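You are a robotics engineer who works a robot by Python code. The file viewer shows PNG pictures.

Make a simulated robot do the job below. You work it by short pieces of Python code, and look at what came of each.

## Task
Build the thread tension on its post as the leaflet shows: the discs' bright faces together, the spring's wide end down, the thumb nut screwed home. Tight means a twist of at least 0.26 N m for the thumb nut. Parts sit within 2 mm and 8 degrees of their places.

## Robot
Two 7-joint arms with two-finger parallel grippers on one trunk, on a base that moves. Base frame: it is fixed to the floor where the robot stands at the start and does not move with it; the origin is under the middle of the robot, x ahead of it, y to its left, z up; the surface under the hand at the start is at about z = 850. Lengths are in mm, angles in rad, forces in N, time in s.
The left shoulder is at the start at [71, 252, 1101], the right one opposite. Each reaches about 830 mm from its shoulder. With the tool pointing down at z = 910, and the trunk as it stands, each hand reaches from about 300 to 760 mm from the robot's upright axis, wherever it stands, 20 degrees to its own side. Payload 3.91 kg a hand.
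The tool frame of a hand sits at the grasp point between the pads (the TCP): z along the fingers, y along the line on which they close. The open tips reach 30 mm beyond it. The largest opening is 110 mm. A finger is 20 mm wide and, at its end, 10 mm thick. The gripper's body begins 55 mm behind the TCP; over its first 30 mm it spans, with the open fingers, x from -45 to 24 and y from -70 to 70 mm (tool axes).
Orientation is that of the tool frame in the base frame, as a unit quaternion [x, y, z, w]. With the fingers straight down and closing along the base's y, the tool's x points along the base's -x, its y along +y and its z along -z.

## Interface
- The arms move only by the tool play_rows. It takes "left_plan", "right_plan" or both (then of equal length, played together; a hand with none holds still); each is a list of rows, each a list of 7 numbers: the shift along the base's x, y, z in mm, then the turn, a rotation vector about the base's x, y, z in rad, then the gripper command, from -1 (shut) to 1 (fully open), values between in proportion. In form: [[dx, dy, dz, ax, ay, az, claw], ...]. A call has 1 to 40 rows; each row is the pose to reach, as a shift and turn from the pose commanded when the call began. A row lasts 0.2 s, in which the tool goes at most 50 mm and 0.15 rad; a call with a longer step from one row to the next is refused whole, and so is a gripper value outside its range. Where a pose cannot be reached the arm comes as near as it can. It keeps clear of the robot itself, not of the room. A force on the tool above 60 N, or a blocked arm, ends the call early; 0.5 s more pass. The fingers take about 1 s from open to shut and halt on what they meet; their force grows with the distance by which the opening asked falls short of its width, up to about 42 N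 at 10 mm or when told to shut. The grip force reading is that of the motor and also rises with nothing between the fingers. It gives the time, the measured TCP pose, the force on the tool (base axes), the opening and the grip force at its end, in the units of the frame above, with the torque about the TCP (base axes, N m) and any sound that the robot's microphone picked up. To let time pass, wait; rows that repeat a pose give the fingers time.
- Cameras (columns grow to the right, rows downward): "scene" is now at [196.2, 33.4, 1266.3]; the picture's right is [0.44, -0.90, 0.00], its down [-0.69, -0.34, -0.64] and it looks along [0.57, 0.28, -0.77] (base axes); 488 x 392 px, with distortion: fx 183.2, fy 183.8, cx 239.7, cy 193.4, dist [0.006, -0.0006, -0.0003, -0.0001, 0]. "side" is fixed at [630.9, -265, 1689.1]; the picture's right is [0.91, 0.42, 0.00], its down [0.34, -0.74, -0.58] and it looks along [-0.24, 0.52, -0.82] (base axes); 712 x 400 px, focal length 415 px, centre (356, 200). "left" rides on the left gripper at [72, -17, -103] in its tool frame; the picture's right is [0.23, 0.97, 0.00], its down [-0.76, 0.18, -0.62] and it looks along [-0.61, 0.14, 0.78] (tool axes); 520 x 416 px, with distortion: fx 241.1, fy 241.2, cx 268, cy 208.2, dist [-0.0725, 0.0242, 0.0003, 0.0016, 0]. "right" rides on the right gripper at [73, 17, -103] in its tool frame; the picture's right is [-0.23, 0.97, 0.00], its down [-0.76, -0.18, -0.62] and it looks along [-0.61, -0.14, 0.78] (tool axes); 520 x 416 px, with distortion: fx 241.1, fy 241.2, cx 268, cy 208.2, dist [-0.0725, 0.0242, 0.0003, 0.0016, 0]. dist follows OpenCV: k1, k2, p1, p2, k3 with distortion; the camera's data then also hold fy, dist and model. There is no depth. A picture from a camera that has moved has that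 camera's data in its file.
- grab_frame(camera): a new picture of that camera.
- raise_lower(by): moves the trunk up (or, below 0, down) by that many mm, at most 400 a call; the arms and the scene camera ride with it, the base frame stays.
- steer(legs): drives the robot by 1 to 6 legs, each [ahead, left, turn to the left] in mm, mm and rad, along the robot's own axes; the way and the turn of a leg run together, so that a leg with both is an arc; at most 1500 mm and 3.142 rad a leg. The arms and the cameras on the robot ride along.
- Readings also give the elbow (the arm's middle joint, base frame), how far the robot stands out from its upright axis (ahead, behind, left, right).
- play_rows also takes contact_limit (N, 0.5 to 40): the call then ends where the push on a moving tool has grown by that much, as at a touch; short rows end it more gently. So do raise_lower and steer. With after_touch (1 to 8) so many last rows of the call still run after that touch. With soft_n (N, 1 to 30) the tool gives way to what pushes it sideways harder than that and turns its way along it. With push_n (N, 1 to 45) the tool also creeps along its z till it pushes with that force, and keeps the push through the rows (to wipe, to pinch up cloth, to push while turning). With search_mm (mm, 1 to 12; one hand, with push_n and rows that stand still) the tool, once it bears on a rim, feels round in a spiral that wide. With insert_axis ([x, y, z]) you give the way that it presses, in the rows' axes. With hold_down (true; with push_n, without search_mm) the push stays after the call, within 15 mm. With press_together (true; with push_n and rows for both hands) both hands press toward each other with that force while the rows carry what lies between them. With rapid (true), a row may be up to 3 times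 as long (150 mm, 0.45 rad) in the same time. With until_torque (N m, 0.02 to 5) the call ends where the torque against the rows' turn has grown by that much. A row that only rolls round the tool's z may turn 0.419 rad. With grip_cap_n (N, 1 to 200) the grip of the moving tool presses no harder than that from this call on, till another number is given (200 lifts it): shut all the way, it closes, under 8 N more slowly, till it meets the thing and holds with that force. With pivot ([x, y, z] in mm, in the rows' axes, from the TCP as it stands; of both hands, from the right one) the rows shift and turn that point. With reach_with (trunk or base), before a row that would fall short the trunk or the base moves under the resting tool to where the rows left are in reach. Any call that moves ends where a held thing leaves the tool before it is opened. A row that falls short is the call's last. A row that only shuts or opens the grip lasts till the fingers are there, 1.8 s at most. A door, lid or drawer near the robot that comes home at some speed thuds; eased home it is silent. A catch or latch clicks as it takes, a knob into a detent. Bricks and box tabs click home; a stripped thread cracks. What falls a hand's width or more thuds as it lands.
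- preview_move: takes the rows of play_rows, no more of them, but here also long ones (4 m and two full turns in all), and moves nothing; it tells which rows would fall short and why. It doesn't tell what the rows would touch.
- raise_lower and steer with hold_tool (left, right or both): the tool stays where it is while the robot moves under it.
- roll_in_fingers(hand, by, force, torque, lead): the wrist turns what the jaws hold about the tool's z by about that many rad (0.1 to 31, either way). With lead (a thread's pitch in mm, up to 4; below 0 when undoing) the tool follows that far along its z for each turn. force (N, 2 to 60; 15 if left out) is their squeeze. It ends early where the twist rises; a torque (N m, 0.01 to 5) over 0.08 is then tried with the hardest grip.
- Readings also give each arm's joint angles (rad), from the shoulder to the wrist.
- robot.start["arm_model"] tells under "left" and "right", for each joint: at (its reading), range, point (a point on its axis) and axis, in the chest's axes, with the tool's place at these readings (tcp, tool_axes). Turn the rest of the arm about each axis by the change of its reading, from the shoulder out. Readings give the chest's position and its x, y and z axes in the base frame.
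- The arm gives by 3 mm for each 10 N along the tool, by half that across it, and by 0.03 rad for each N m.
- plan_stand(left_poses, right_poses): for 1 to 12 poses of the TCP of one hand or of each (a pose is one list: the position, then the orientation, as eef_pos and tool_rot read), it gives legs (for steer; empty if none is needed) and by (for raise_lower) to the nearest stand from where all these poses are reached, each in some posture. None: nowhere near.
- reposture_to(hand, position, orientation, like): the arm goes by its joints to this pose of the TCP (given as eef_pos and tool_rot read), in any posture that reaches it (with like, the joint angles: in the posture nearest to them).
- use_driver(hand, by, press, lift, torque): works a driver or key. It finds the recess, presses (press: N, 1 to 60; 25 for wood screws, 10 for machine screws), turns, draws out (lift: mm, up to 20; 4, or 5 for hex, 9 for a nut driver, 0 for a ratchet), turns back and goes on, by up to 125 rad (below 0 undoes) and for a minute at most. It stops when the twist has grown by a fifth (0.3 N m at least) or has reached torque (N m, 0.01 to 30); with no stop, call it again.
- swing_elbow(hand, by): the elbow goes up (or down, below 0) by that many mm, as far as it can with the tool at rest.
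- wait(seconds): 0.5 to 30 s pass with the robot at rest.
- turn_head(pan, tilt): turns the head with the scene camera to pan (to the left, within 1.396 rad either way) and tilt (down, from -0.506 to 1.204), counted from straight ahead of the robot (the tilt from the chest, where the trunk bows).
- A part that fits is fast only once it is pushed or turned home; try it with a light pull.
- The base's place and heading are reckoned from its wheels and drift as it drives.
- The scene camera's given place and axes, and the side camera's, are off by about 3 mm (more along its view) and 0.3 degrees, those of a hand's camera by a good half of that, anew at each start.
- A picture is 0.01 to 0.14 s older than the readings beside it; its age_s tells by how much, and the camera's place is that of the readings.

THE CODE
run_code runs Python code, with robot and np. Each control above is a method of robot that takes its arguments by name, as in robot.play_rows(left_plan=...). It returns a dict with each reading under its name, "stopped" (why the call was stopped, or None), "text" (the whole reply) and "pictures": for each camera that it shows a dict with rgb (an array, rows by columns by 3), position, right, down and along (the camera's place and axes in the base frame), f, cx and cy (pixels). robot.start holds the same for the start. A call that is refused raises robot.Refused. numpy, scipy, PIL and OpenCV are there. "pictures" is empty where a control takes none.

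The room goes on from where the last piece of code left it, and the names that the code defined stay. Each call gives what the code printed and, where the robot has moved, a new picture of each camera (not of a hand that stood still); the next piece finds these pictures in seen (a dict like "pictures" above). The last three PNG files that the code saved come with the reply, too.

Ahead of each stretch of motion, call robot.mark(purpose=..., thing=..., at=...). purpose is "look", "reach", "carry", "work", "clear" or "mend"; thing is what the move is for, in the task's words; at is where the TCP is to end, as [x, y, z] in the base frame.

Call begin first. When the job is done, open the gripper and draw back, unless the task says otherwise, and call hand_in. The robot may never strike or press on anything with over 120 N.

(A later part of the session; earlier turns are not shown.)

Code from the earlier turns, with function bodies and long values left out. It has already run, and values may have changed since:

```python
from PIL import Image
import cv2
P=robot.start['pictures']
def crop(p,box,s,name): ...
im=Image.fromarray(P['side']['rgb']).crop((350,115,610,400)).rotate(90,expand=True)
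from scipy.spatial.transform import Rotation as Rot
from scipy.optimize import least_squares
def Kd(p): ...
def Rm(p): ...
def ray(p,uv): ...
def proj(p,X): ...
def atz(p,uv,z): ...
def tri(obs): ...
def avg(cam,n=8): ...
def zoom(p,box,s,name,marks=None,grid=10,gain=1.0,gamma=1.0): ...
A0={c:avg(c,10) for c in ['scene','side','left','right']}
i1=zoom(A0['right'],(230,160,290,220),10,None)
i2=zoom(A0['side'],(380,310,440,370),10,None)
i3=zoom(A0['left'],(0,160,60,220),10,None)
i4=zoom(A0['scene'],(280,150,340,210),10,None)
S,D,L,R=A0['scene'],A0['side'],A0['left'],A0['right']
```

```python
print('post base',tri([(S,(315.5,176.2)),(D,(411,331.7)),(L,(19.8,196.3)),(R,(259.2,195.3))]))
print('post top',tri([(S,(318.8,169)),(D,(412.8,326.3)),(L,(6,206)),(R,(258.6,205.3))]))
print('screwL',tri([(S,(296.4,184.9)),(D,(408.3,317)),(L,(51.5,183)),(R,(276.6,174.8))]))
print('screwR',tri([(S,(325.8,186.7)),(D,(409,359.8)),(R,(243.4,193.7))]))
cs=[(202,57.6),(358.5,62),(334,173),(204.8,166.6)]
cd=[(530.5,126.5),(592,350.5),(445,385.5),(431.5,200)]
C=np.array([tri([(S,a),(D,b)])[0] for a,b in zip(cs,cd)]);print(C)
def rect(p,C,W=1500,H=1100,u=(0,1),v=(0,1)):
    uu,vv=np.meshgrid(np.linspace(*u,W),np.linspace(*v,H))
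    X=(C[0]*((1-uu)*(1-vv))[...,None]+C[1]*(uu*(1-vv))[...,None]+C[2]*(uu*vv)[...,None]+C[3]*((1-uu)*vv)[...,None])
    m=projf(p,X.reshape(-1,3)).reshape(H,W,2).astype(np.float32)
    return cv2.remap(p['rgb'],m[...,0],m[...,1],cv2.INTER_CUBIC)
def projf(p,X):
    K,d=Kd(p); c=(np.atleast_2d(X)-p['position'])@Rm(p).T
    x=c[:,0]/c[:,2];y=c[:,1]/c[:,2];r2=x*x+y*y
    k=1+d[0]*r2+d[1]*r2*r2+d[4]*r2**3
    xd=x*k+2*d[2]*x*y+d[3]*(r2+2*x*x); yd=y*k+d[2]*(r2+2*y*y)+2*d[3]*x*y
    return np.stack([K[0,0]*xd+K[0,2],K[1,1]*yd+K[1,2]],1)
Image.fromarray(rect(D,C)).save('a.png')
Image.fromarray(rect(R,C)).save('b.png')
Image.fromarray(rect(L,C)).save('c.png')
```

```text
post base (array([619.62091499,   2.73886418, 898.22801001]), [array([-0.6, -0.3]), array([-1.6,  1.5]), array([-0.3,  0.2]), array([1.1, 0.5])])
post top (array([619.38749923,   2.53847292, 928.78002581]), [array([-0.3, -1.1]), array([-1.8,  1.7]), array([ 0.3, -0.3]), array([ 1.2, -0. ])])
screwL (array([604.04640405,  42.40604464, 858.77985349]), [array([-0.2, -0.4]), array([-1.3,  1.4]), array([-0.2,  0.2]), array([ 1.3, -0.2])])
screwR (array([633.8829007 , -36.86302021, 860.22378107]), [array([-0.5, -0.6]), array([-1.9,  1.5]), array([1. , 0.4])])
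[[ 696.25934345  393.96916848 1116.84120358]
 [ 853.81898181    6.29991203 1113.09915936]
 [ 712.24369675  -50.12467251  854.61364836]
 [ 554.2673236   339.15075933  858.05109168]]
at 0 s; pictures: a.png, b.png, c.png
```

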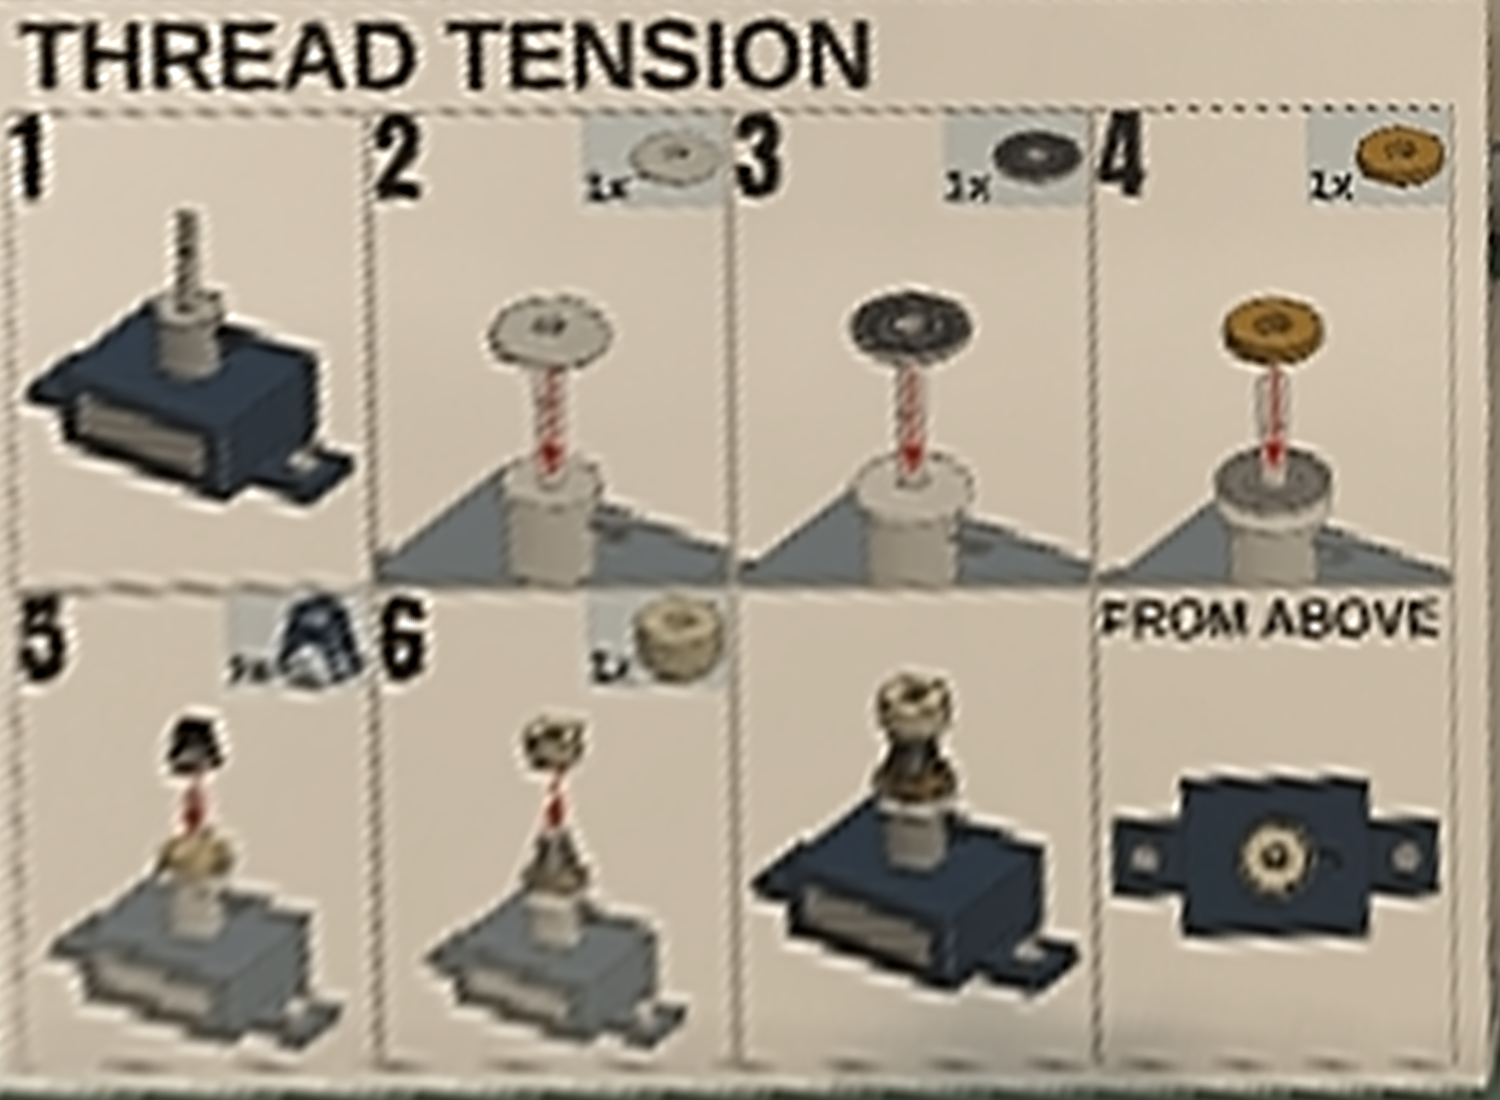

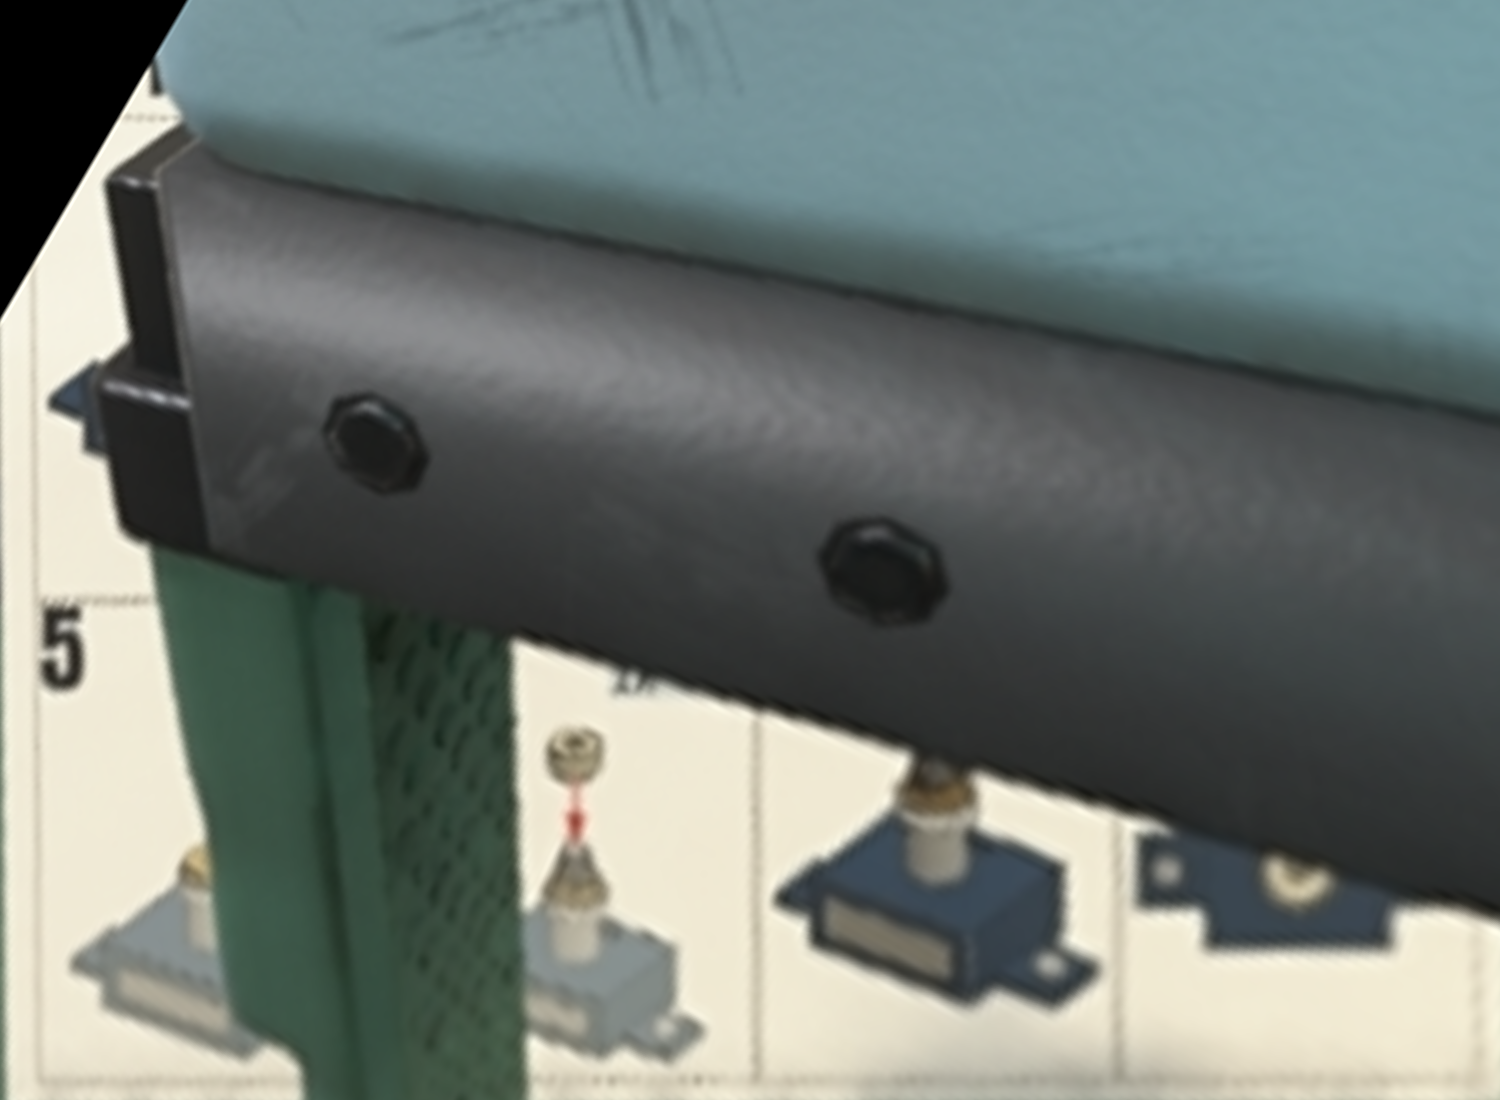

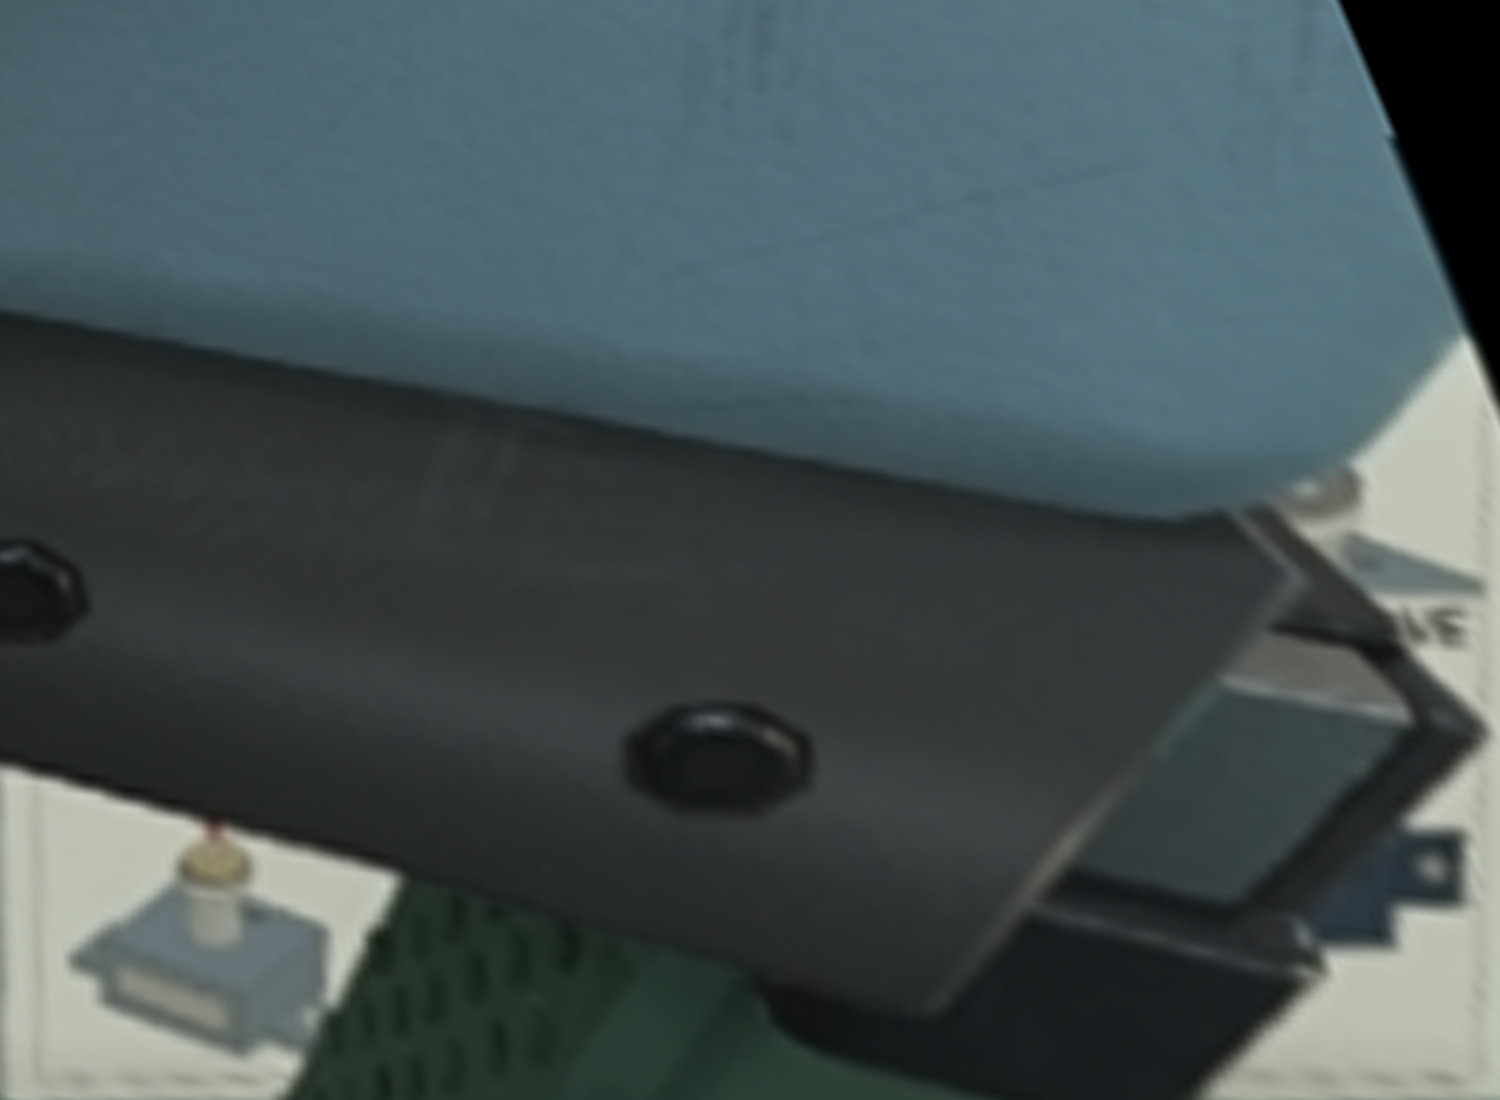

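```python
np.set_printoptions(precision=3,suppress=True,linewidth=160)
st=robot.start
print(st['left_eef_pos'],st['left_tool_rot'],st['right_eef_pos'],st['right_tool_rot'])
R0=Rot.from_quat([0,1,0,0])
def yawR(deg): return Rot.from_euler('z',deg,degrees=True)*R0
cmd={h:[np.array(st[h+'_eef_pos'],float),Rot.from_quat(st[h+'_tool_rot']),1.0] for h in ['left','right']}
def g(mm): return float(np.clip(mm/55.-1,-1,1))
def rowto(h,p,Rr,c): return list(map(float,np.r_[np.array(p)-cmd[h][0],(Rr*cmd[h][1].inv()).as_rotvec(),c]))
post=np.array([619.5,2.6,929.])
for yaw in [-67,-40,45]:
    r=robot.preview_move(left_plan=[rowto('left',p,yawR(yaw),0) for p in [(440,345,960),(485,253,940),(485,253,898),(485,253,970),(619.5,2.6,975),(619.5,2.6,925)]])
    print(yaw,r['text'])
def rightpark(az,tilt,dist,elev):
    # az: direction in which the camera looks (deg)
    a=np.radians(az); f=np.array([np.cos(a),np.sin(a),0]); 
    Rr=Rot.from_euler('z',az+8,degrees=True)*Rot.from_euler('y',-tilt,degrees=True)*R0
    cam=post-f*dist*np.cos(np.radians(elev))+np.array([0,0,dist*np.sin(np.radians(elev))])
    tcp=cam-Rr.apply([73,17,-103])
    pts=Rr.apply([[x,y,z] for x in(-45,24) for y in(-70,0,70) for z in(-55,-85)]+[[x,y,30] for x in (-10,10) for y in (-55,55)])+tcp
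    v=Rr.inv().apply(post-cam); c=np.array([[-.23,.97,0],[-.76,-.18,-.62],[-.61,-.14,.78]])@v
    print('tcp',tcp,'uv',268+241*c[0]/c[2],208+241*c[1]/c[2],'clear body',np.linalg.norm((pts-post)[:12,:2],axis=1).min(),'tips',np.linalg.norm((pts-post)[12:,:2],axis=1).min(),pts[12:,2])
    return tcp,Rr
for az in (70,85):
    tcp,Rr=rightpark(az,40,290,22)
    r=robot.preview_move(right_plan=[rowto('right',tcp,Rr,1)]);print(r['text'])
print(r.keys())
```

```text
[316.5, 448.0, 1171.1] [0.0, 1.0, 0.0, 0.0] [427.0, 63.3, 1178.1] [0.0, 1.0, 0.0, 0.0]
-67 left hand would fall short: row 5, 6 (row 5: joint 2 at its end (1 is at the shoulder); short by 172.0 mm and 0.0 rad; another posture of the arm reaches the last pose; with reach_with the robot looks for a place from which the rows are in reach)
-40 left hand would fall short: row 5, 6 (row 5: joint 2 at its end (1 is at the shoulder); short by 172.0 mm and 0.0 rad; another posture of the arm reaches the last pose; with reach_with the robot looks for a place from which the rows are in reach)
45 left hand would fall short: row 5, 6 (row 5: joint 2 at its end (1 is at the shoulder); short by 173.0 mm and 0.0 rad; another posture of the arm reaches the last pose; with reach_with the robot looks for a place from which the rows are in reach)
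tcp [ 569.557 -134.143 1005.657] uv 263.40249079610606 166.6110997185926 clear body 146.450298906746 tips 122.1889815776109 [989.103 989.103 976.248 976.248]
right hand would fall short: row 1 (row 1: joint 7 at its end (1 is at the shoulder); short by 70.0 mm and 0.367 rad; another posture of the arm reaches the last pose; with reach_with the robot looks for a place from which the rows are in reach)
tcp [ 606.65  -142.409 1005.657] uv 263.4024907961061 166.6110997185926 clear body 146.45029890674599 tips 122.18898157761087 [989.103 989.103 976.248 976.248]
right hand would fall short: row 1 (row 1: joint 7 at its end (1 is at the shoulder); short by 115.0 mm and 0.611 rad; another posture of the arm reaches the last pose; with reach_with the robot looks for a place from which the rows are in reach)
dict_keys(['stopped', 'text', 'right hand would fall short', 'pictures'])
at 0 s; pictures: scene, side
```

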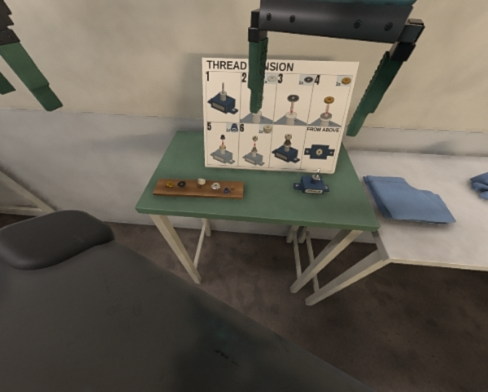

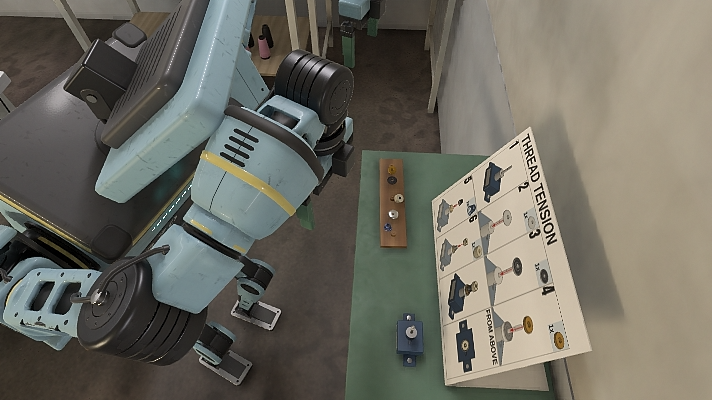

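```python
AM=st['arm_model']
chestP=np.array(st['chest position']); chestA=np.array(st['chest axes'])
def fk(h,q,full=False,cP=None,cA=None):
    cP=chestP if cP is None else cP; cA=chestA if cA is None else cA
    m=AM[h]; Rr=np.eye(3); t=np.zeros(3); pts=[];axs=[]
    for i in range(7):
        p=np.array(m['point'][i]);a=np.array(m['axis'][i]);a=a/np.linalg.norm(a)
        pts.append(Rr@p+t);axs.append(Rr@a)
        Ri=cv2.Rodrigues(a*(q[i]-m['at'][i]))[0]
        t=Rr@(p-Ri@p)+t; Rr=Rr@Ri
    P=cA.T@(Rr@np.array(m['tcp'])+t)+cP
    Rt=cA.T@Rr@np.array(m['tool_axes']).T
    if full: return P,Rt,np.array(pts)@cA+cP,np.array(axs)@cA
    return P,Rt
for h in('left','right'): 
    print(fk(h,st[h+'_joint angles'],True)[:3])
def ik(h,p,Rr,q0,w=0.02,**k):
    rg=np.array(AM[h]['range']);Mt=Rr.as_matrix()
    def f(q):
        P,Rt=fk(h,q,**k); return np.r_[P-p,200*cv2.Rodrigues(Rt@Mt.T)[0][:,0],w*(q-q0)]
    s=least_squares(f,np.clip(q0,rg[:,0]+.02,rg[:,1]-.02),bounds=(rg[:,0]+.01,rg[:,1]-.01),max_nfev=60)
    return s.x,np.linalg.norm(s.fun[:6])
rng=np.random.default_rng(0)
for h,p in(('left',(619.5,2.6,960)),('right',(433,378,900)),('right',(433,378,950))):
    print(h,p);rg=np.array(AM[h]['range'])
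    for i in range(14):
        q,e=ik(h,np.array(p),yawR(-40 if h=='left' else 23),rng.uniform(rg[:,0],rg[:,1]))
        if e<60: print(q,round(e,1),fk(h,q,True)[2][3])
for yaw in [-67,23]:
    r=robot.preview_move(right_plan=[rowto('right',p,yawR(yaw),0) for p in [(485,253,940),(485,253,898),(485,253,970),(619.5,2.6,975),(619.5,2.6,925),(446,345,950),(446,345,900),(433,378,900)]])
    print(yaw,r['text'])
```

```text
(array([ 316.038,  448.321, 1170.468]), array([[-1.   ,  0.   ,  0.001],
       [ 0.   ,  1.   ,  0.   ],
       [-0.001,  0.   , -1.   ]]), array([[  70.868,  182.9  , 1100.784],
       [  70.868,  252.9  , 1100.784],
       [  47.595,  331.981, 1157.118],
       [  21.028,  516.722, 1299.624],
       [ 118.147,  509.788, 1332.599],
       [ 315.79 ,  448.234, 1360.458],
       [ 315.871,  448.259, 1305.413]]))
(array([ 427.323,   63.816, 1177.439]), array([[-1.   , -0.001, -0.   ],
       [-0.001,  1.   , -0.   ],
       [ 0.   , -0.   , -1.   ]]), array([[  70.868, -181.1  , 1100.784],
       [  70.868, -251.1  , 1100.784],
       [ 159.714, -249.892, 1146.412],
       [ 363.385, -217.902, 1258.888],
       [ 401.974, -132.801, 1301.553],
       [ 427.432,   63.813, 1367.479],
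       [ 427.384,   63.814, 1312.434]]))
left (619.5, 2.6, 960)
[ 2.532 -0.216 -2.556  0.812 -0.431  1.283  2.992] 11.3 [ 372.058  165.459 1215.906]
[ 2.193 -0.391  2.556  0.045 -2.448 -1.721 -0.324] 33.9 [ 385.691  141.334 1108.301]
[ 2.193 -0.391  2.556  0.045 -2.448 -1.721 -0.324] 33.9 [ 385.691  141.334 1108.301]
[ 1.845 -0.293 -0.455  0.693 -2.726  1.997  2.992] 15.4 [ 382.776  144.12  1050.798]
[ 2.139 -0.008 -1.482  0.876 -1.589  1.671 -2.954] 0.0 [ 402.807  220.32  1120.006]
[ 2.323 -0.031 -1.897  0.875 -1.177  1.474 -2.992] 0.0 [ 395.805  214.453 1168.249]
[ 1.979 -0.053 -1.113  0.876  1.177 -1.846  0.15 ] 0.0 [ 401.166  208.404 1077.568]
[ 2.157 -0.007 -1.521  0.876 -1.55   1.652 -2.954] 0.0 [ 402.535  220.642 1124.672]
[ 2.018 -0.036 -1.206  0.876  1.275 -1.803  0.166] 0.0 [ 402.303  212.915 1087.832]
right (433, 378, 900)
right (433, 378, 950)
-67 right hand would fall short: row 1, 2, 3, 4, 6, 7, 8 (row 1: the arm would meet the robot's body; short by 212.0 mm and 0.803 rad; no clear posture reaches the last pose from here; it does with the base 0.0 mm ahead and 300.0 to the left; with reach_with the robot looks for a place from which the rows are in reach)
23 right hand would fall short: row 1, 2, 3, 4, 6, 7, 8 (row 1: the arm would meet the robot's body; short by 214.0 mm and 0.279 rad; no clear posture reaches the last pose from here; it does with the base 0.0 mm ahead and 300.0 to the left; with reach_with the robot looks for a place from which the rows are in reach)
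at 0 s; pictures: scene, side
```

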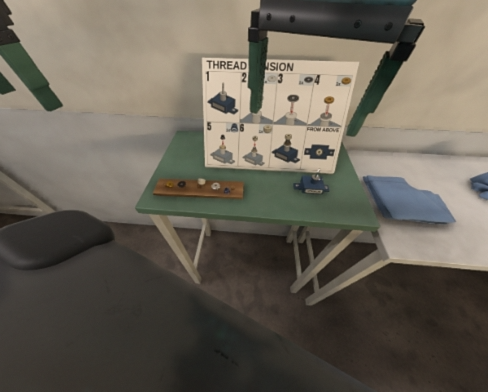

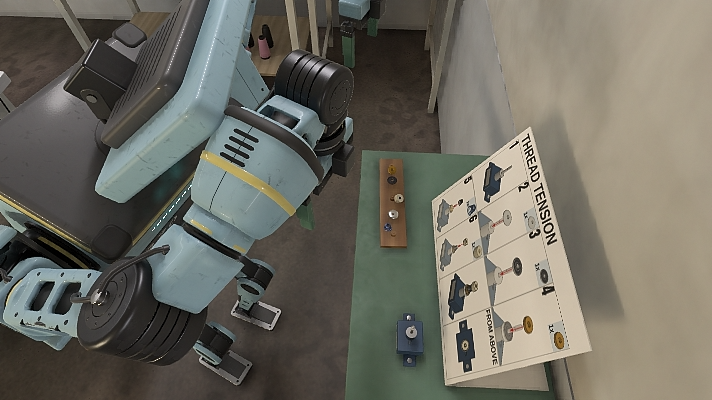

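```python
def pose(p,Rr): return list(map(float,p))+list(map(float,Rr.as_quat()))
print(robot.plan_stand(left_poses=[pose(p,yawR(-67)) for p in [(485,253,898),(485,253,970),(619.5,2.6,985),(619.5,2.6,925),(446,345,900),(433,378,900),(486,218,895)]])['text'])
qL=np.array(st['left_joint angles']); qR=np.array(st['right_joint angles'])
for like in ([2.1,0.9,-1.5,1.7,1.55,-1.65,0.2],[1.8,0.9,-1.1,1.7,1.55,-1.65,0.2],[2.4,0.9,-1.9,1.7,1.9,-1.4,0.2]):
    q1,e=ik('left',np.array([440,345,955.]),yawR(-67),np.array(like),w=0.5);print(q1,e,fk('left',q1,True)[2][3])
    for s in np.linspace(0,1,6):
        P_,Rt,pts,_=fk('left',qL+(q1-qL)*s,True);print('   ',P_,Rt[:,2],pts[3])
for az in(70,85):
  tcp,Rr=rightpark(az,40,290,22)
  rg=np.array(AM['right']['range'])
  for i in range(10):
    q,e=ik('right',tcp,Rr,qR if i==0 else rng.uniform(rg[:,0],rg[:,1]))
    if e<20 or i==0: print(az,q,round(e,1),fk('right',q,True)[2][3])
```

```text
legs: [[75.0, -75.0, 0.0]]
by: 0.0
[ 2.148  1.212 -1.5    2.054  1.648 -1.673 -0.322] 0.0005778909126682006 [ 215.327  553.964 1111.395]
    [ 316.038  448.321 1170.468] [ 0.001  0.    -1.   ] [  21.028  516.722 1299.624]
    [ 314.007  487.022 1109.522] [ 0.027 -0.122 -0.992] [  11.659  556.039 1228.161]
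    [ 334.394  483.976 1044.534] [ 0.017 -0.211 -0.977] [  35.35   579.521 1161.458]
    [369.777 448.064 993.846] [-0.014 -0.231 -0.973] [  85.772  586.396 1114.258]
    [407.653 395.544 964.655] [-0.034 -0.161 -0.986] [ 150.727  577.286 1096.511]
    [440.001 345.    955.   ] [-0.  0. -1.] [ 215.327  553.964 1111.395]
[ 1.854  1.185 -1.15   2.054  1.586 -1.79  -0.317] 0.0002468873707864178 [ 220.145  550.89  1077.561]
    [ 316.038  448.321 1170.468] [ 0.001  0.    -1.   ] [  21.028  516.722 1299.624]
    [ 316.799  483.439 1113.125] [ 0.009 -0.092 -0.996] [  19.625  555.906 1231.878]
    [ 335.516  483.911 1052.02 ] [-0.007 -0.156 -0.988] [  44.282  579.362 1166.666]
    [ 367.854  454.551 1001.313] [-0.032 -0.169 -0.985] [  91.344  586.091 1114.515]
    [405.292 404.579 968.672] [-0.041 -0.116 -0.992] [ 153.267  576.214 1083.432]
    [440. 345. 955.] [ 0. -0. -1.] [ 220.145  550.89  1077.561]
[ 2.526  1.19  -1.947  2.054  1.726 -1.526 -0.339] 0.0006691042927609735 [ 210.823  551.568 1153.974]
    [ 316.038  448.321 1170.468] [ 0.001  0.    -1.   ] [  21.028  516.722 1299.624]
    [ 312.17   489.75  1102.582] [ 0.051 -0.171 -0.984] [   3.836  557.713 1220.03 ]
    [ 337.73   477.587 1031.879] [ 0.047 -0.295 -0.954] [  30.704  581.052 1149.018]
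    [377.868 429.229 982.757] [ 0.002 -0.322 -0.947] [  89.061  586.408 1108.778]
    [413.808 374.705 959.015] [-0.031 -0.222 -0.975] [ 156.998  575.545 1110.939]
    [440.001 345.    955.   ] [-0.  0. -1.] [ 210.823  551.568 1153.974]
tcp [ 569.557 -134.143 1005.657] uv 263.40249079610606 166.6110997185926 clear body 146.450298906746 tips 122.1889815776109 [989.103 989.103 976.248 976.248]
70 [ 2.653  0.752 -2.182  2.003 -1.571  0.491 -2.992] 75.7 [ 299.776 -460.539 1224.899]
70 [ 2.397  0.776 -1.856  1.663  2.198 -0.9   -0.677] 0.0 [ 318.972 -463.764 1170.685]
70 [-0.408  2.522  0.768  1.663 -0.419  0.694  2.113] 0.0 [ 310.347 -427.261 1253.373]
70 [ 1.471  0.359 -0.371  1.663 -1.859  1.825  2.62 ] 0.0 [ 344.055 -357.852  940.664]
70 [-0.481  2.469  0.89   1.663 -0.577  0.734  2.227] 0.0 [ 312.416 -440.188 1233.323]
70 [ 1.91   0.754 -1.163  1.663 -1.351  1.245  2.64 ] 0.0 [ 330.181 -458.939 1065.752]
tcp [ 606.65  -142.409 1005.657] uv 263.4024907961061 166.6110997185926 clear body 146.45029890674599 tips 122.18898157761087 [989.103 989.103 976.248 976.248]
85 [ 2.81   0.564 -2.556  1.94  -1.75   0.037 -2.992] 120.9 [ 305.465 -414.87  1273.441]
85 [ 2.223  0.649 -1.64   1.308  2.266 -1.228 -1.06 ] 0.0 [ 351.96  -428.277 1136.316]
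85 [ 2.667 -0.384  2.491  1.308  1.394  1.582  0.896] 0.0 [ 348.093 -143.136 1252.951]
85 [ 1.614  0.306 -0.405  1.308  1.355 -1.896 -0.9  ] 0.0 [ 368.822 -340.014  978.379]
85 [ 2.667 -0.384  2.491  1.308  1.394  1.583  0.896] 0.0 [ 348.094 -143.128 1252.943]
85 [ 1.893  0.588 -1.063  1.308 -1.275  1.489  2.225] 0.0 [ 359.565 -413.946 1058.335]
85 [ 1.649  0.373 -0.52   1.308  1.459 -1.816 -0.887] 0.0 [ 367.291 -358.451  989.992]
85 [-0.673  2.552  1.068  1.308  2.62  -1.084 -1.248] 0.0 [ 346.84  -414.285 1194.996]
at 0 s; pictures: scene, side
```

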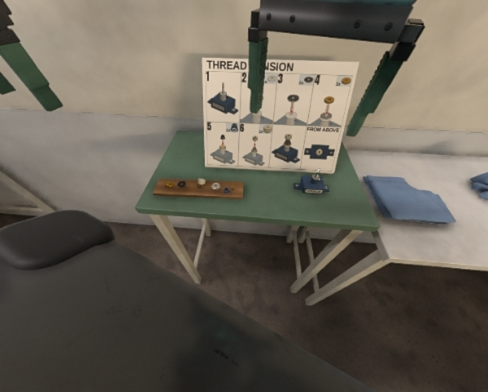

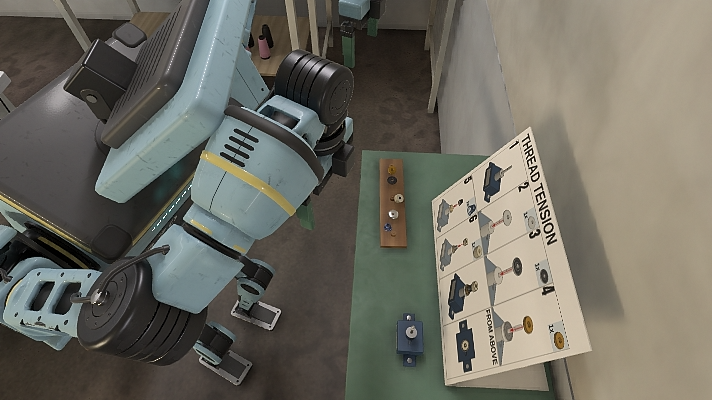

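```python
for p in [(485,253,898),(619.5,2.6,985),(619.5,2.6,925),(433,378,900)]:
    print(p,robot.plan_stand(left_poses=[pose(p,yawR(-67))])['text'].replace('\n',' '))
print('table corners',[atz(S,uv,853) for uv in [(136,207),(379,227),(177,131),(343,142)]])
print('legs',[atz(S,uv,0) for uv in [(197,282),(295,291),(310,303)]])
for az,tilt in [(40,40),(50,40),(55,30),(60,25),(45,30)]:
    tcp,Rr=rightpark(az,tilt,290,22)
    r=robot.preview_move(right_plan=[rowto('right',tcp,Rr,1)]);print(az,tilt,r['text'])
```

```text
(485, 253, 898) legs: [] by: 0.0
(619.5, 2.6, 985) legs: [[75.0, -75.0, 0.0]] by: 0.0
(619.5, 2.6, 925) legs: [[75.0, -75.0, 0.0]] by: 0.0
(433, 378, 900) legs: [] by: 0.0
table corners [array([335.136, 417.838, 853.   ]), array([ 558.056, -183.534,  853.   ]), array([686.466, 553.592, 853.   ]), array([900.548, -60.381, 853.   ])]
legs [array([357.427, 415.446,   0.   ]), array([ 580.365, -162.838,    0.   ]), array([ 556.191, -260.558,    0.   ])]
tcp [ 507.877  -90.851 1005.657] uv 263.40249079610606 166.61109971859258 clear body 146.45029890674599 tips 122.18898157761089 [989.103 989.103 976.248 976.248]
40 40 every row is in reach
tcp [ 525.8   -108.814 1005.657] uv 263.40249079610606 166.61109971859264 clear body 146.45029890674604 tips 122.18898157761089 [989.103 989.103 976.248 976.248]
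50 40 every row is in reach
tcp [ 532.504 -123.158  984.935] uv 271.52756956275925 207.8605453499069 clear body 141.55633073113378 tips 132.47879156992994 [963.955 963.955 953.955 953.955]
55 30 right hand would fall short: row 1 (row 1: joint 7 at its end (1 is at the shoulder); short by 11.0 mm and 0.07 rad; another posture of the arm reaches the last pose; with reach_with the robot looks for a place from which the rows are in reach)
tcp [ 541.911 -134.925  975.137] uv 275.2090839839134 228.37533963745443 clear body 140.52828142321235 tips 139.19807831015754 [952.174 952.174 943.722 943.722]
60 25 right hand would fall short: row 1 (row 1: joint 7 at its end (1 is at the shoulder); short by 38.0 mm and 0.157 rad; another posture of the arm reaches the last pose; with reach_with the robot looks for a place from which the rows are in reach)
tcp [ 511.988 -106.141  984.935] uv 271.5275695627593 207.86054534990686 clear body 141.55633073113364 tips 132.4787915699299 [963.955 963.955 953.955 953.955]
45 30 every row is in reach
at 0 s; pictures: scene, side
```

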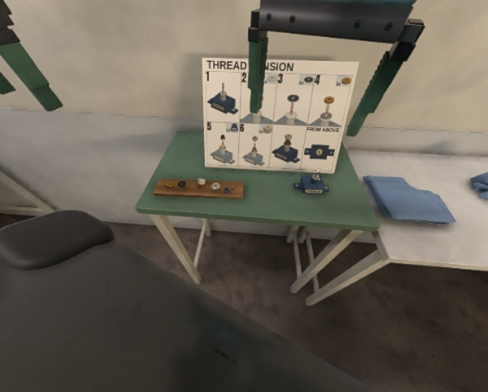

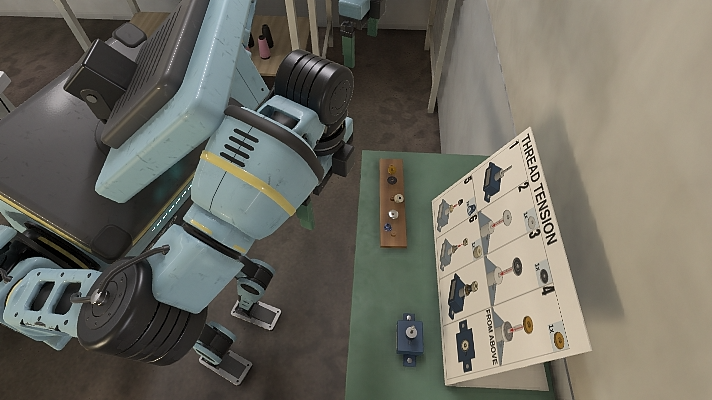

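```python
def show(r,hs=('left',)):
    global last
    last=r
    print('t',r['t'],'stopped',r['stopped'])
    for h in hs:
        print(h,'pos',r[h+'_eef_pos'],'rot',r[h+'_tool_rot'],'F',r[h+'_wrist_force'],'T',r[h+'_wrist_torque'],'open',r[h+'_opening'],'grip',r[h+'_finger_force'],'q',r[h+'_joint angles'])
robot.mark(purpose='reach',thing='tension disc, bright face up',at=[391,373,1171])
r=robot.steer(legs=[[75,-75,0]]); print(r['text']); last=r
for h in cmd: cmd[h][0]=np.array(r[h+'_eef_pos'],float); cmd[h][1]=Rot.from_quat(r[h+'_tool_rot'])
chestP=np.array(r['chest position']); chestA=np.array(r['chest axes'])
for az,tilt in [(50,40),(55,40),(60,40),(65,40),(70,40)]:
    tcp,Rr=rightpark(az,tilt,290,22)
    r=robot.preview_move(right_plan=[rowto('right',tcp,Rr,1)]);print(az,tilt,r['text'])
```

```text
t: 2.4
left_eef_pos: [391.4, 372.7, 1169.6]
left_tool_rot: [0.0, 1.0, 0.0, 0.0]
left_wrist_force: [-0.3, -0.5, 0.5]
left_wrist_torque: [-0.01, 0.03, 0.0]
left_opening: 110.1
left_finger_force: 0.0
left_joint angles: [0.909, 2.225, -0.012, 1.962, 2.302, -1.702, 0.302]
left_elbow: [96.7, 442.6, 1296.8]
right_eef_pos: [503.3, -12.2, 1177.7]
right_tool_rot: [0.001, 1.0, 0.0, 0.0]
right_wrist_force: [0.4, -0.3, -0.2]
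right_wrist_torque: [0.0, 0.03, -0.02]
right_opening: 110.1
right_finger_force: 0.1
right_joint angles: [2.499, -0.03, -1.244, 1.306, -1.23, 1.957, -1.67]
right_elbow: [442.5, -286.8, 1241.8]
trunk travel left (down, up): [-366.0, 149.0]
robot x, y, heading: [74.2, -74.1, -0.007]
stands out: [477.0, 302.0, 592.0, 313.0]
chest position: [127.8, -76.6, 1110.9]
chest axes: [[0.8687, -0.0012, -0.4954], [0.0017, 1.0, 0.0006], [0.4954, -0.0013, 0.8687]]
head pan, tilt: [0.452, 0.881]
tcp [ 525.8   -108.814 1005.657] uv 263.40249079610606 166.61109971859264 clear body 146.45029890674604 tips 122.18898157761089 [989.103 989.103 976.248 976.248]
50 40 every row is in reach
tcp [ 535.867 -116.557 1005.657] uv 263.4024907961061 166.61109971859258 clear body 146.45029890674607 tips 122.18898157761092 [989.103 989.103 976.248 976.248]
55 40 every row is in reach
tcp [ 546.571 -123.393 1005.657] uv 263.402490796106 166.61109971859258 clear body 146.45029890674604 tips 122.18898157761089 [989.103 989.103 976.248 976.248]
60 40 every row is in reach
tcp [ 557.829 -129.269 1005.657] uv 263.4024907961061 166.61109971859258 clear body 146.45029890674596 tips 122.18898157761087 [989.103 989.103 976.248 976.248]
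65 40 right hand would fall short: row 1 (row 1: joint 7 at its end (1 is at the shoulder); short by 9.0 mm and 0.07 rad; another posture of the arm reaches the last pose; with reach_with the robot looks for a place from which the rows are in reach)
tcp [ 569.557 -134.143 1005.657] uv 263.40249079610606 166.6110997185926 clear body 146.450298906746 tips 122.1889815776109 [989.103 989.103 976.248 976.248]
70 40 right hand would fall short: row 1 (row 1: joint 7 at its end (1 is at the shoulder); short by 25.0 mm and 0.175 rad; another posture of the arm reaches the last pose; with reach_with the robot looks for a place from which the rows are in reach)
at 2 s; pictures: scene, right, left, side
```

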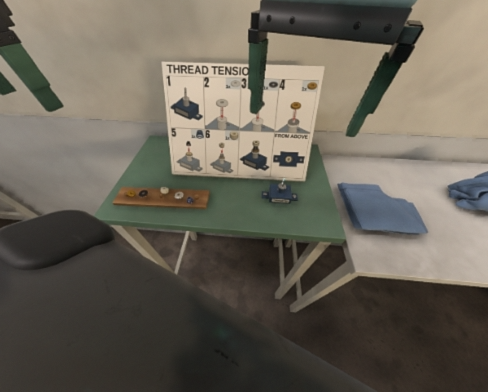

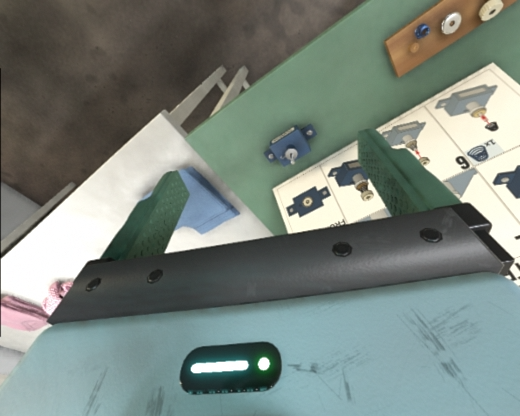

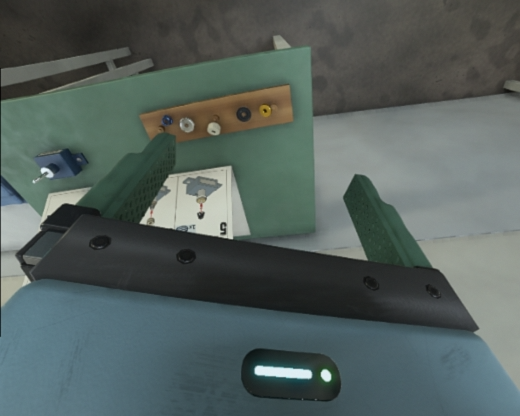

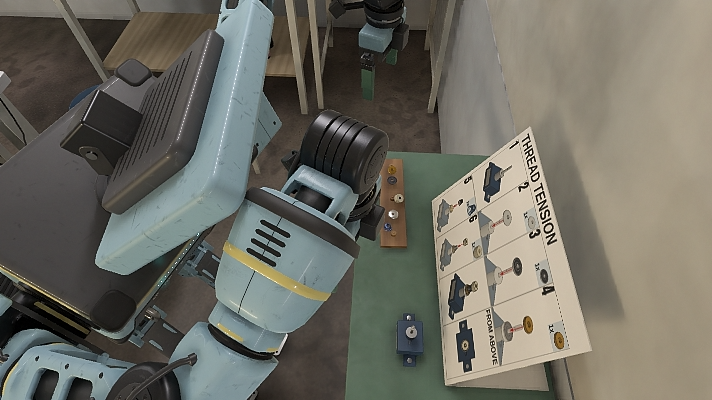

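```python
A1={c:avg(c,8) for c in ['scene','side','left','right']}
def smooth(s): return s*s*(3-2*s)
def plan(h,pts,Rr=None,grip=None,vmax=40,wmax=0.12,nmin=2):
    """Bezier path through control points from the commanded pose, eased at both ends."""
    p0,Ra,g0=cmd[h]; Rr=Ra if Rr is None else Rr; g1=g0 if grip is None else grip
    cp=np.vstack([p0]+[np.array(p,float) for p in pts]); from math import comb
    t=np.linspace(0,1,400);n_=len(cp)-1
    B=sum(comb(n_,i)*(t**i*(1-t)**(n_-i))[:,None]*cp[i] for i in range(n_+1))
    sl=np.r_[0,np.cumsum(np.linalg.norm(np.diff(B,axis=0),axis=1))]+t*1e-6
    rv=(Rr*Ra.inv()).as_rotvec()
    n=max(nmin,int(np.ceil(1.5*max(sl[-1]/vmax,np.linalg.norm(rv)/wmax))))
    rows=[]
    for i in range(1,n+1):
        s=smooth(i/n); p=np.array([np.interp(s*sl[-1],sl,B[:,k]) for k in range(3)])
        rows.append(list(map(float,np.r_[p-p0,rv*s,g1])))
    return rows,[cp[-1].copy(),Rr,g1]
def go(h,pts,Rr=None,grip=None,vmax=40,wmax=0.12,nmin=2,check=True,**k):
    rows,end=plan(h,pts,Rr,grip,vmax,wmax,nmin)
    if check:
        pv=robot.preview_move(**{h+'_plan':rows})['text']
        if 'every row is in reach' not in pv: raise RuntimeError(pv)
    r=robot.play_rows(**{h+'_plan':rows},**k); cmd[h]=end
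    if r['stopped']: cmd[h][0]=np.array(r[h+'_eef_pos'],float)
    show(r,(h,)); print('   cmd',end[0],'rot err deg',np.degrees((Rot.from_quat(r[h+'_tool_rot'])*end[1].inv()).as_rotvec()))
    return r
tcp,Rr=rightpark(58,40,290,22)
robot.mark(purpose='clear',thing='post',at=list(map(float,tcp)))
r=go('right',[(520,-110,1120),tcp],Rr)
q1,e=ik('left',np.array([452,335,965.]),yawR(-90),np.array([2.1,1.2,-1.45,1.9,1.6,-1.65,-0.3]),w=0.5);print(q1,e)
qL=np.array(r['left_joint angles'])
for s in np.linspace(0,1,6):
    P_,Rt,pts,_=fk('left',qL+(q1-qL)*s,True);print('   ',P_,Rt[:,2],pts[3])
zoom(A1['left'],(135,80,300,150),9,'a.png')
```

```text
tcp [ 542.218 -120.771 1005.657] uv 263.40249079610606 166.61109971859258 clear body 146.45029890674599 tips 122.18898157761086 [989.103 989.103 976.248 976.248]
t 6.0 stopped None
right pos [541.2, -120.3, 1005.1] rot [-0.512, 0.789, 0.187, 0.285] F [0.2, 0.5, -0.2] T [-0.02, 0.02, 0.01] open 110.1 grip 0.1 q [1.998, 0.717, -1.314, 2.135, -1.707, 1.101, -2.854]
   cmd [ 542.218 -120.771 1005.657] rot err deg [-0.069  0.234  0.029]
[ 2.14   1.501 -1.443  2.181  1.677 -1.714 -0.881] 0.00027484320578648235
    [ 391.813  370.421 1166.954] [-0.002  0.002 -1.   ] [  97.06   439.891 1299.412]
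    [ 377.992  408.57  1116.741] [ 0.013 -0.069 -0.998] [  77.465  470.386 1242.417]
    [ 381.457  416.292 1061.324] [ 0.008 -0.125 -0.992] [  82.473  492.303 1185.999]
    [ 399.799  399.64  1013.711] [-0.008 -0.142 -0.99 ] [ 109.199  505.193 1140.138]
    [425.694 368.687 981.191] [-0.018 -0.103 -0.995] [ 150.99   509.236 1112.636]
    [452. 335. 965.] [-0. -0. -1.] [ 198.805  505.146 1107.815]
at 6 s; pictures: scene, right, side, a.png
```

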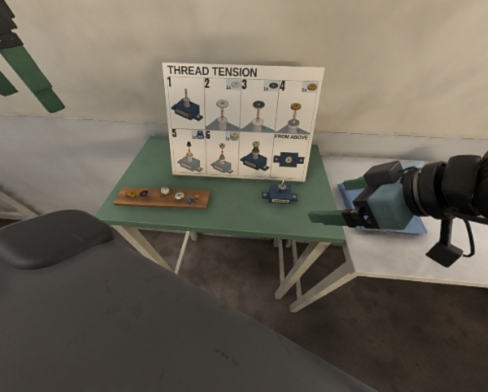

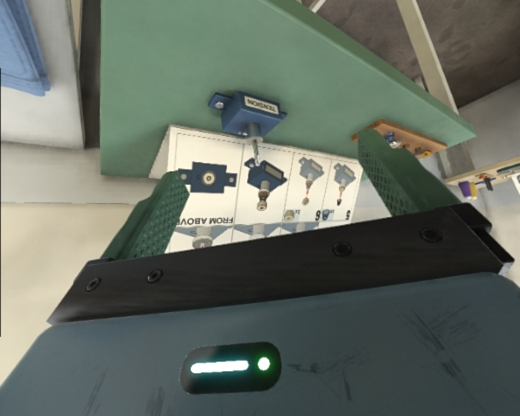

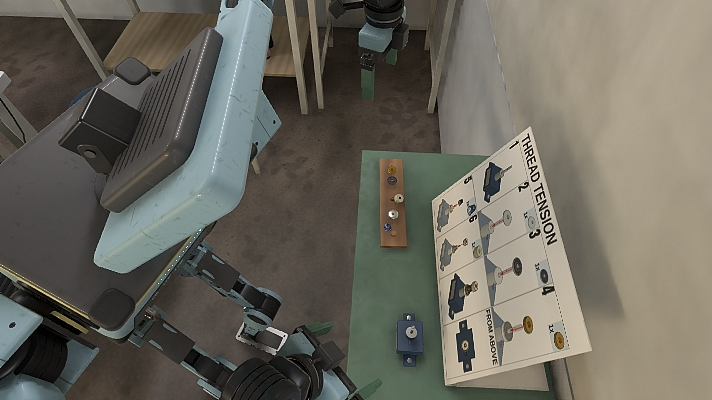

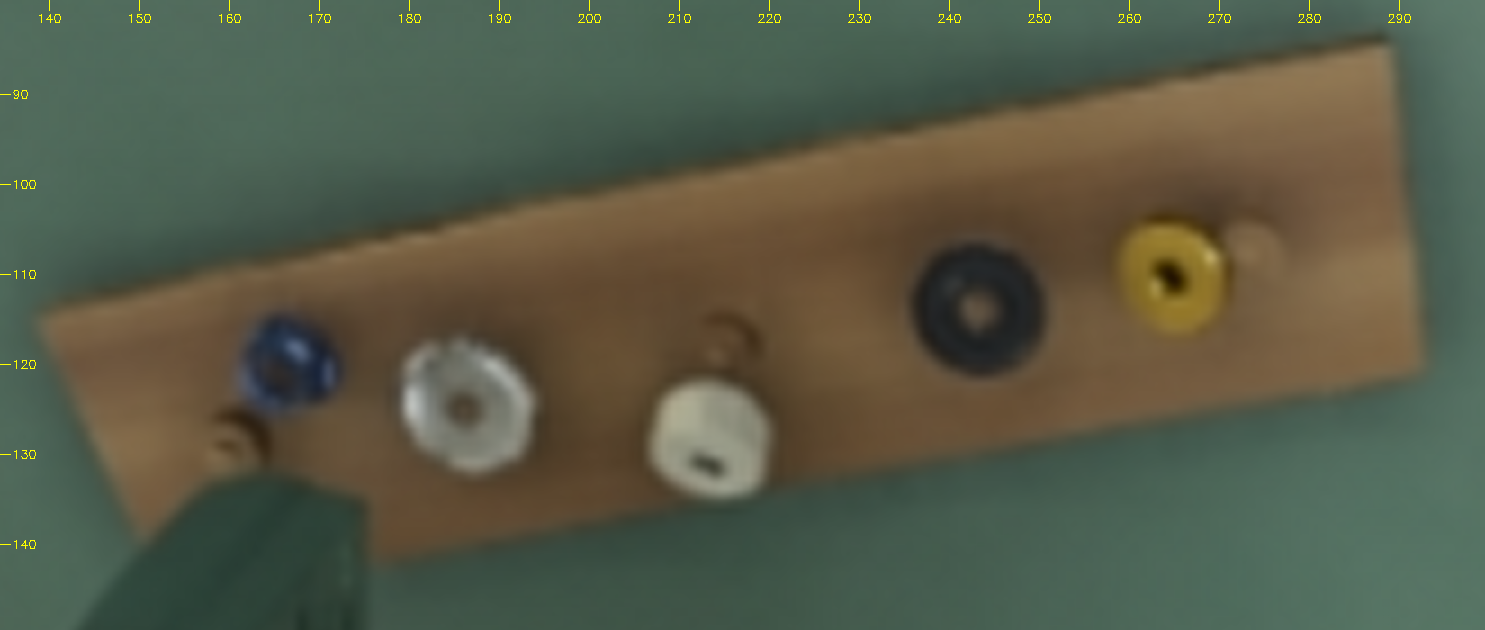

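```python
A2={c:avg(c,10) for c in ['scene','right']}
robot.mark(purpose='reach',thing='tension disc, bright face up',at=[462,335,965])
q1,e=ik('left',np.array([462,335,965.]),yawR(-90),q1,w=0.5)
r=robot.reposture_to(hand='left',position=[462,335,965],orientation=list(map(float,yawR(-90).as_quat())),like=list(map(float,q1)))
cmd['left'][:2]=[np.array([462,335,965.]),yawR(-90)]
show(r,('left','right'))
L3=avg('left',10)
zoom(L3,(0,0,520,416),2,'a.png',grid=50)
i1=zoom(A2['right'],(210,80,300,180),8,None)[::-1,::-1];i2=zoom(A2['right'],(360,90,450,190),8,None)[::-1,::-1]
Image.fromarray(np.hstack([i1,i2])).save('b.png')
```

```text
t 9.2 stopped None
left pos [462.9, 335.1, 965.9] rot [0.707, 0.707, 0.0, -0.001] F [0.0, 0.0, 0.3] T [0.0, 0.01, 0.02] open 110.1 grip 0.0 q [2.08, 1.468, -1.384, 2.15, 1.669, -1.723, -0.88]
right pos [541.1, -120.0, 1005.3] rot [-0.512, 0.789, 0.187, 0.285] F [-0.4, 0.2, 0.2] T [0.0, 0.01, -0.02] open 110.1 grip 0.0 q [2.0, 0.716, -1.306, 2.135, -1.703, 1.11, -2.852]
at 9 s; pictures: scene, left, side, a.png, b.png
```

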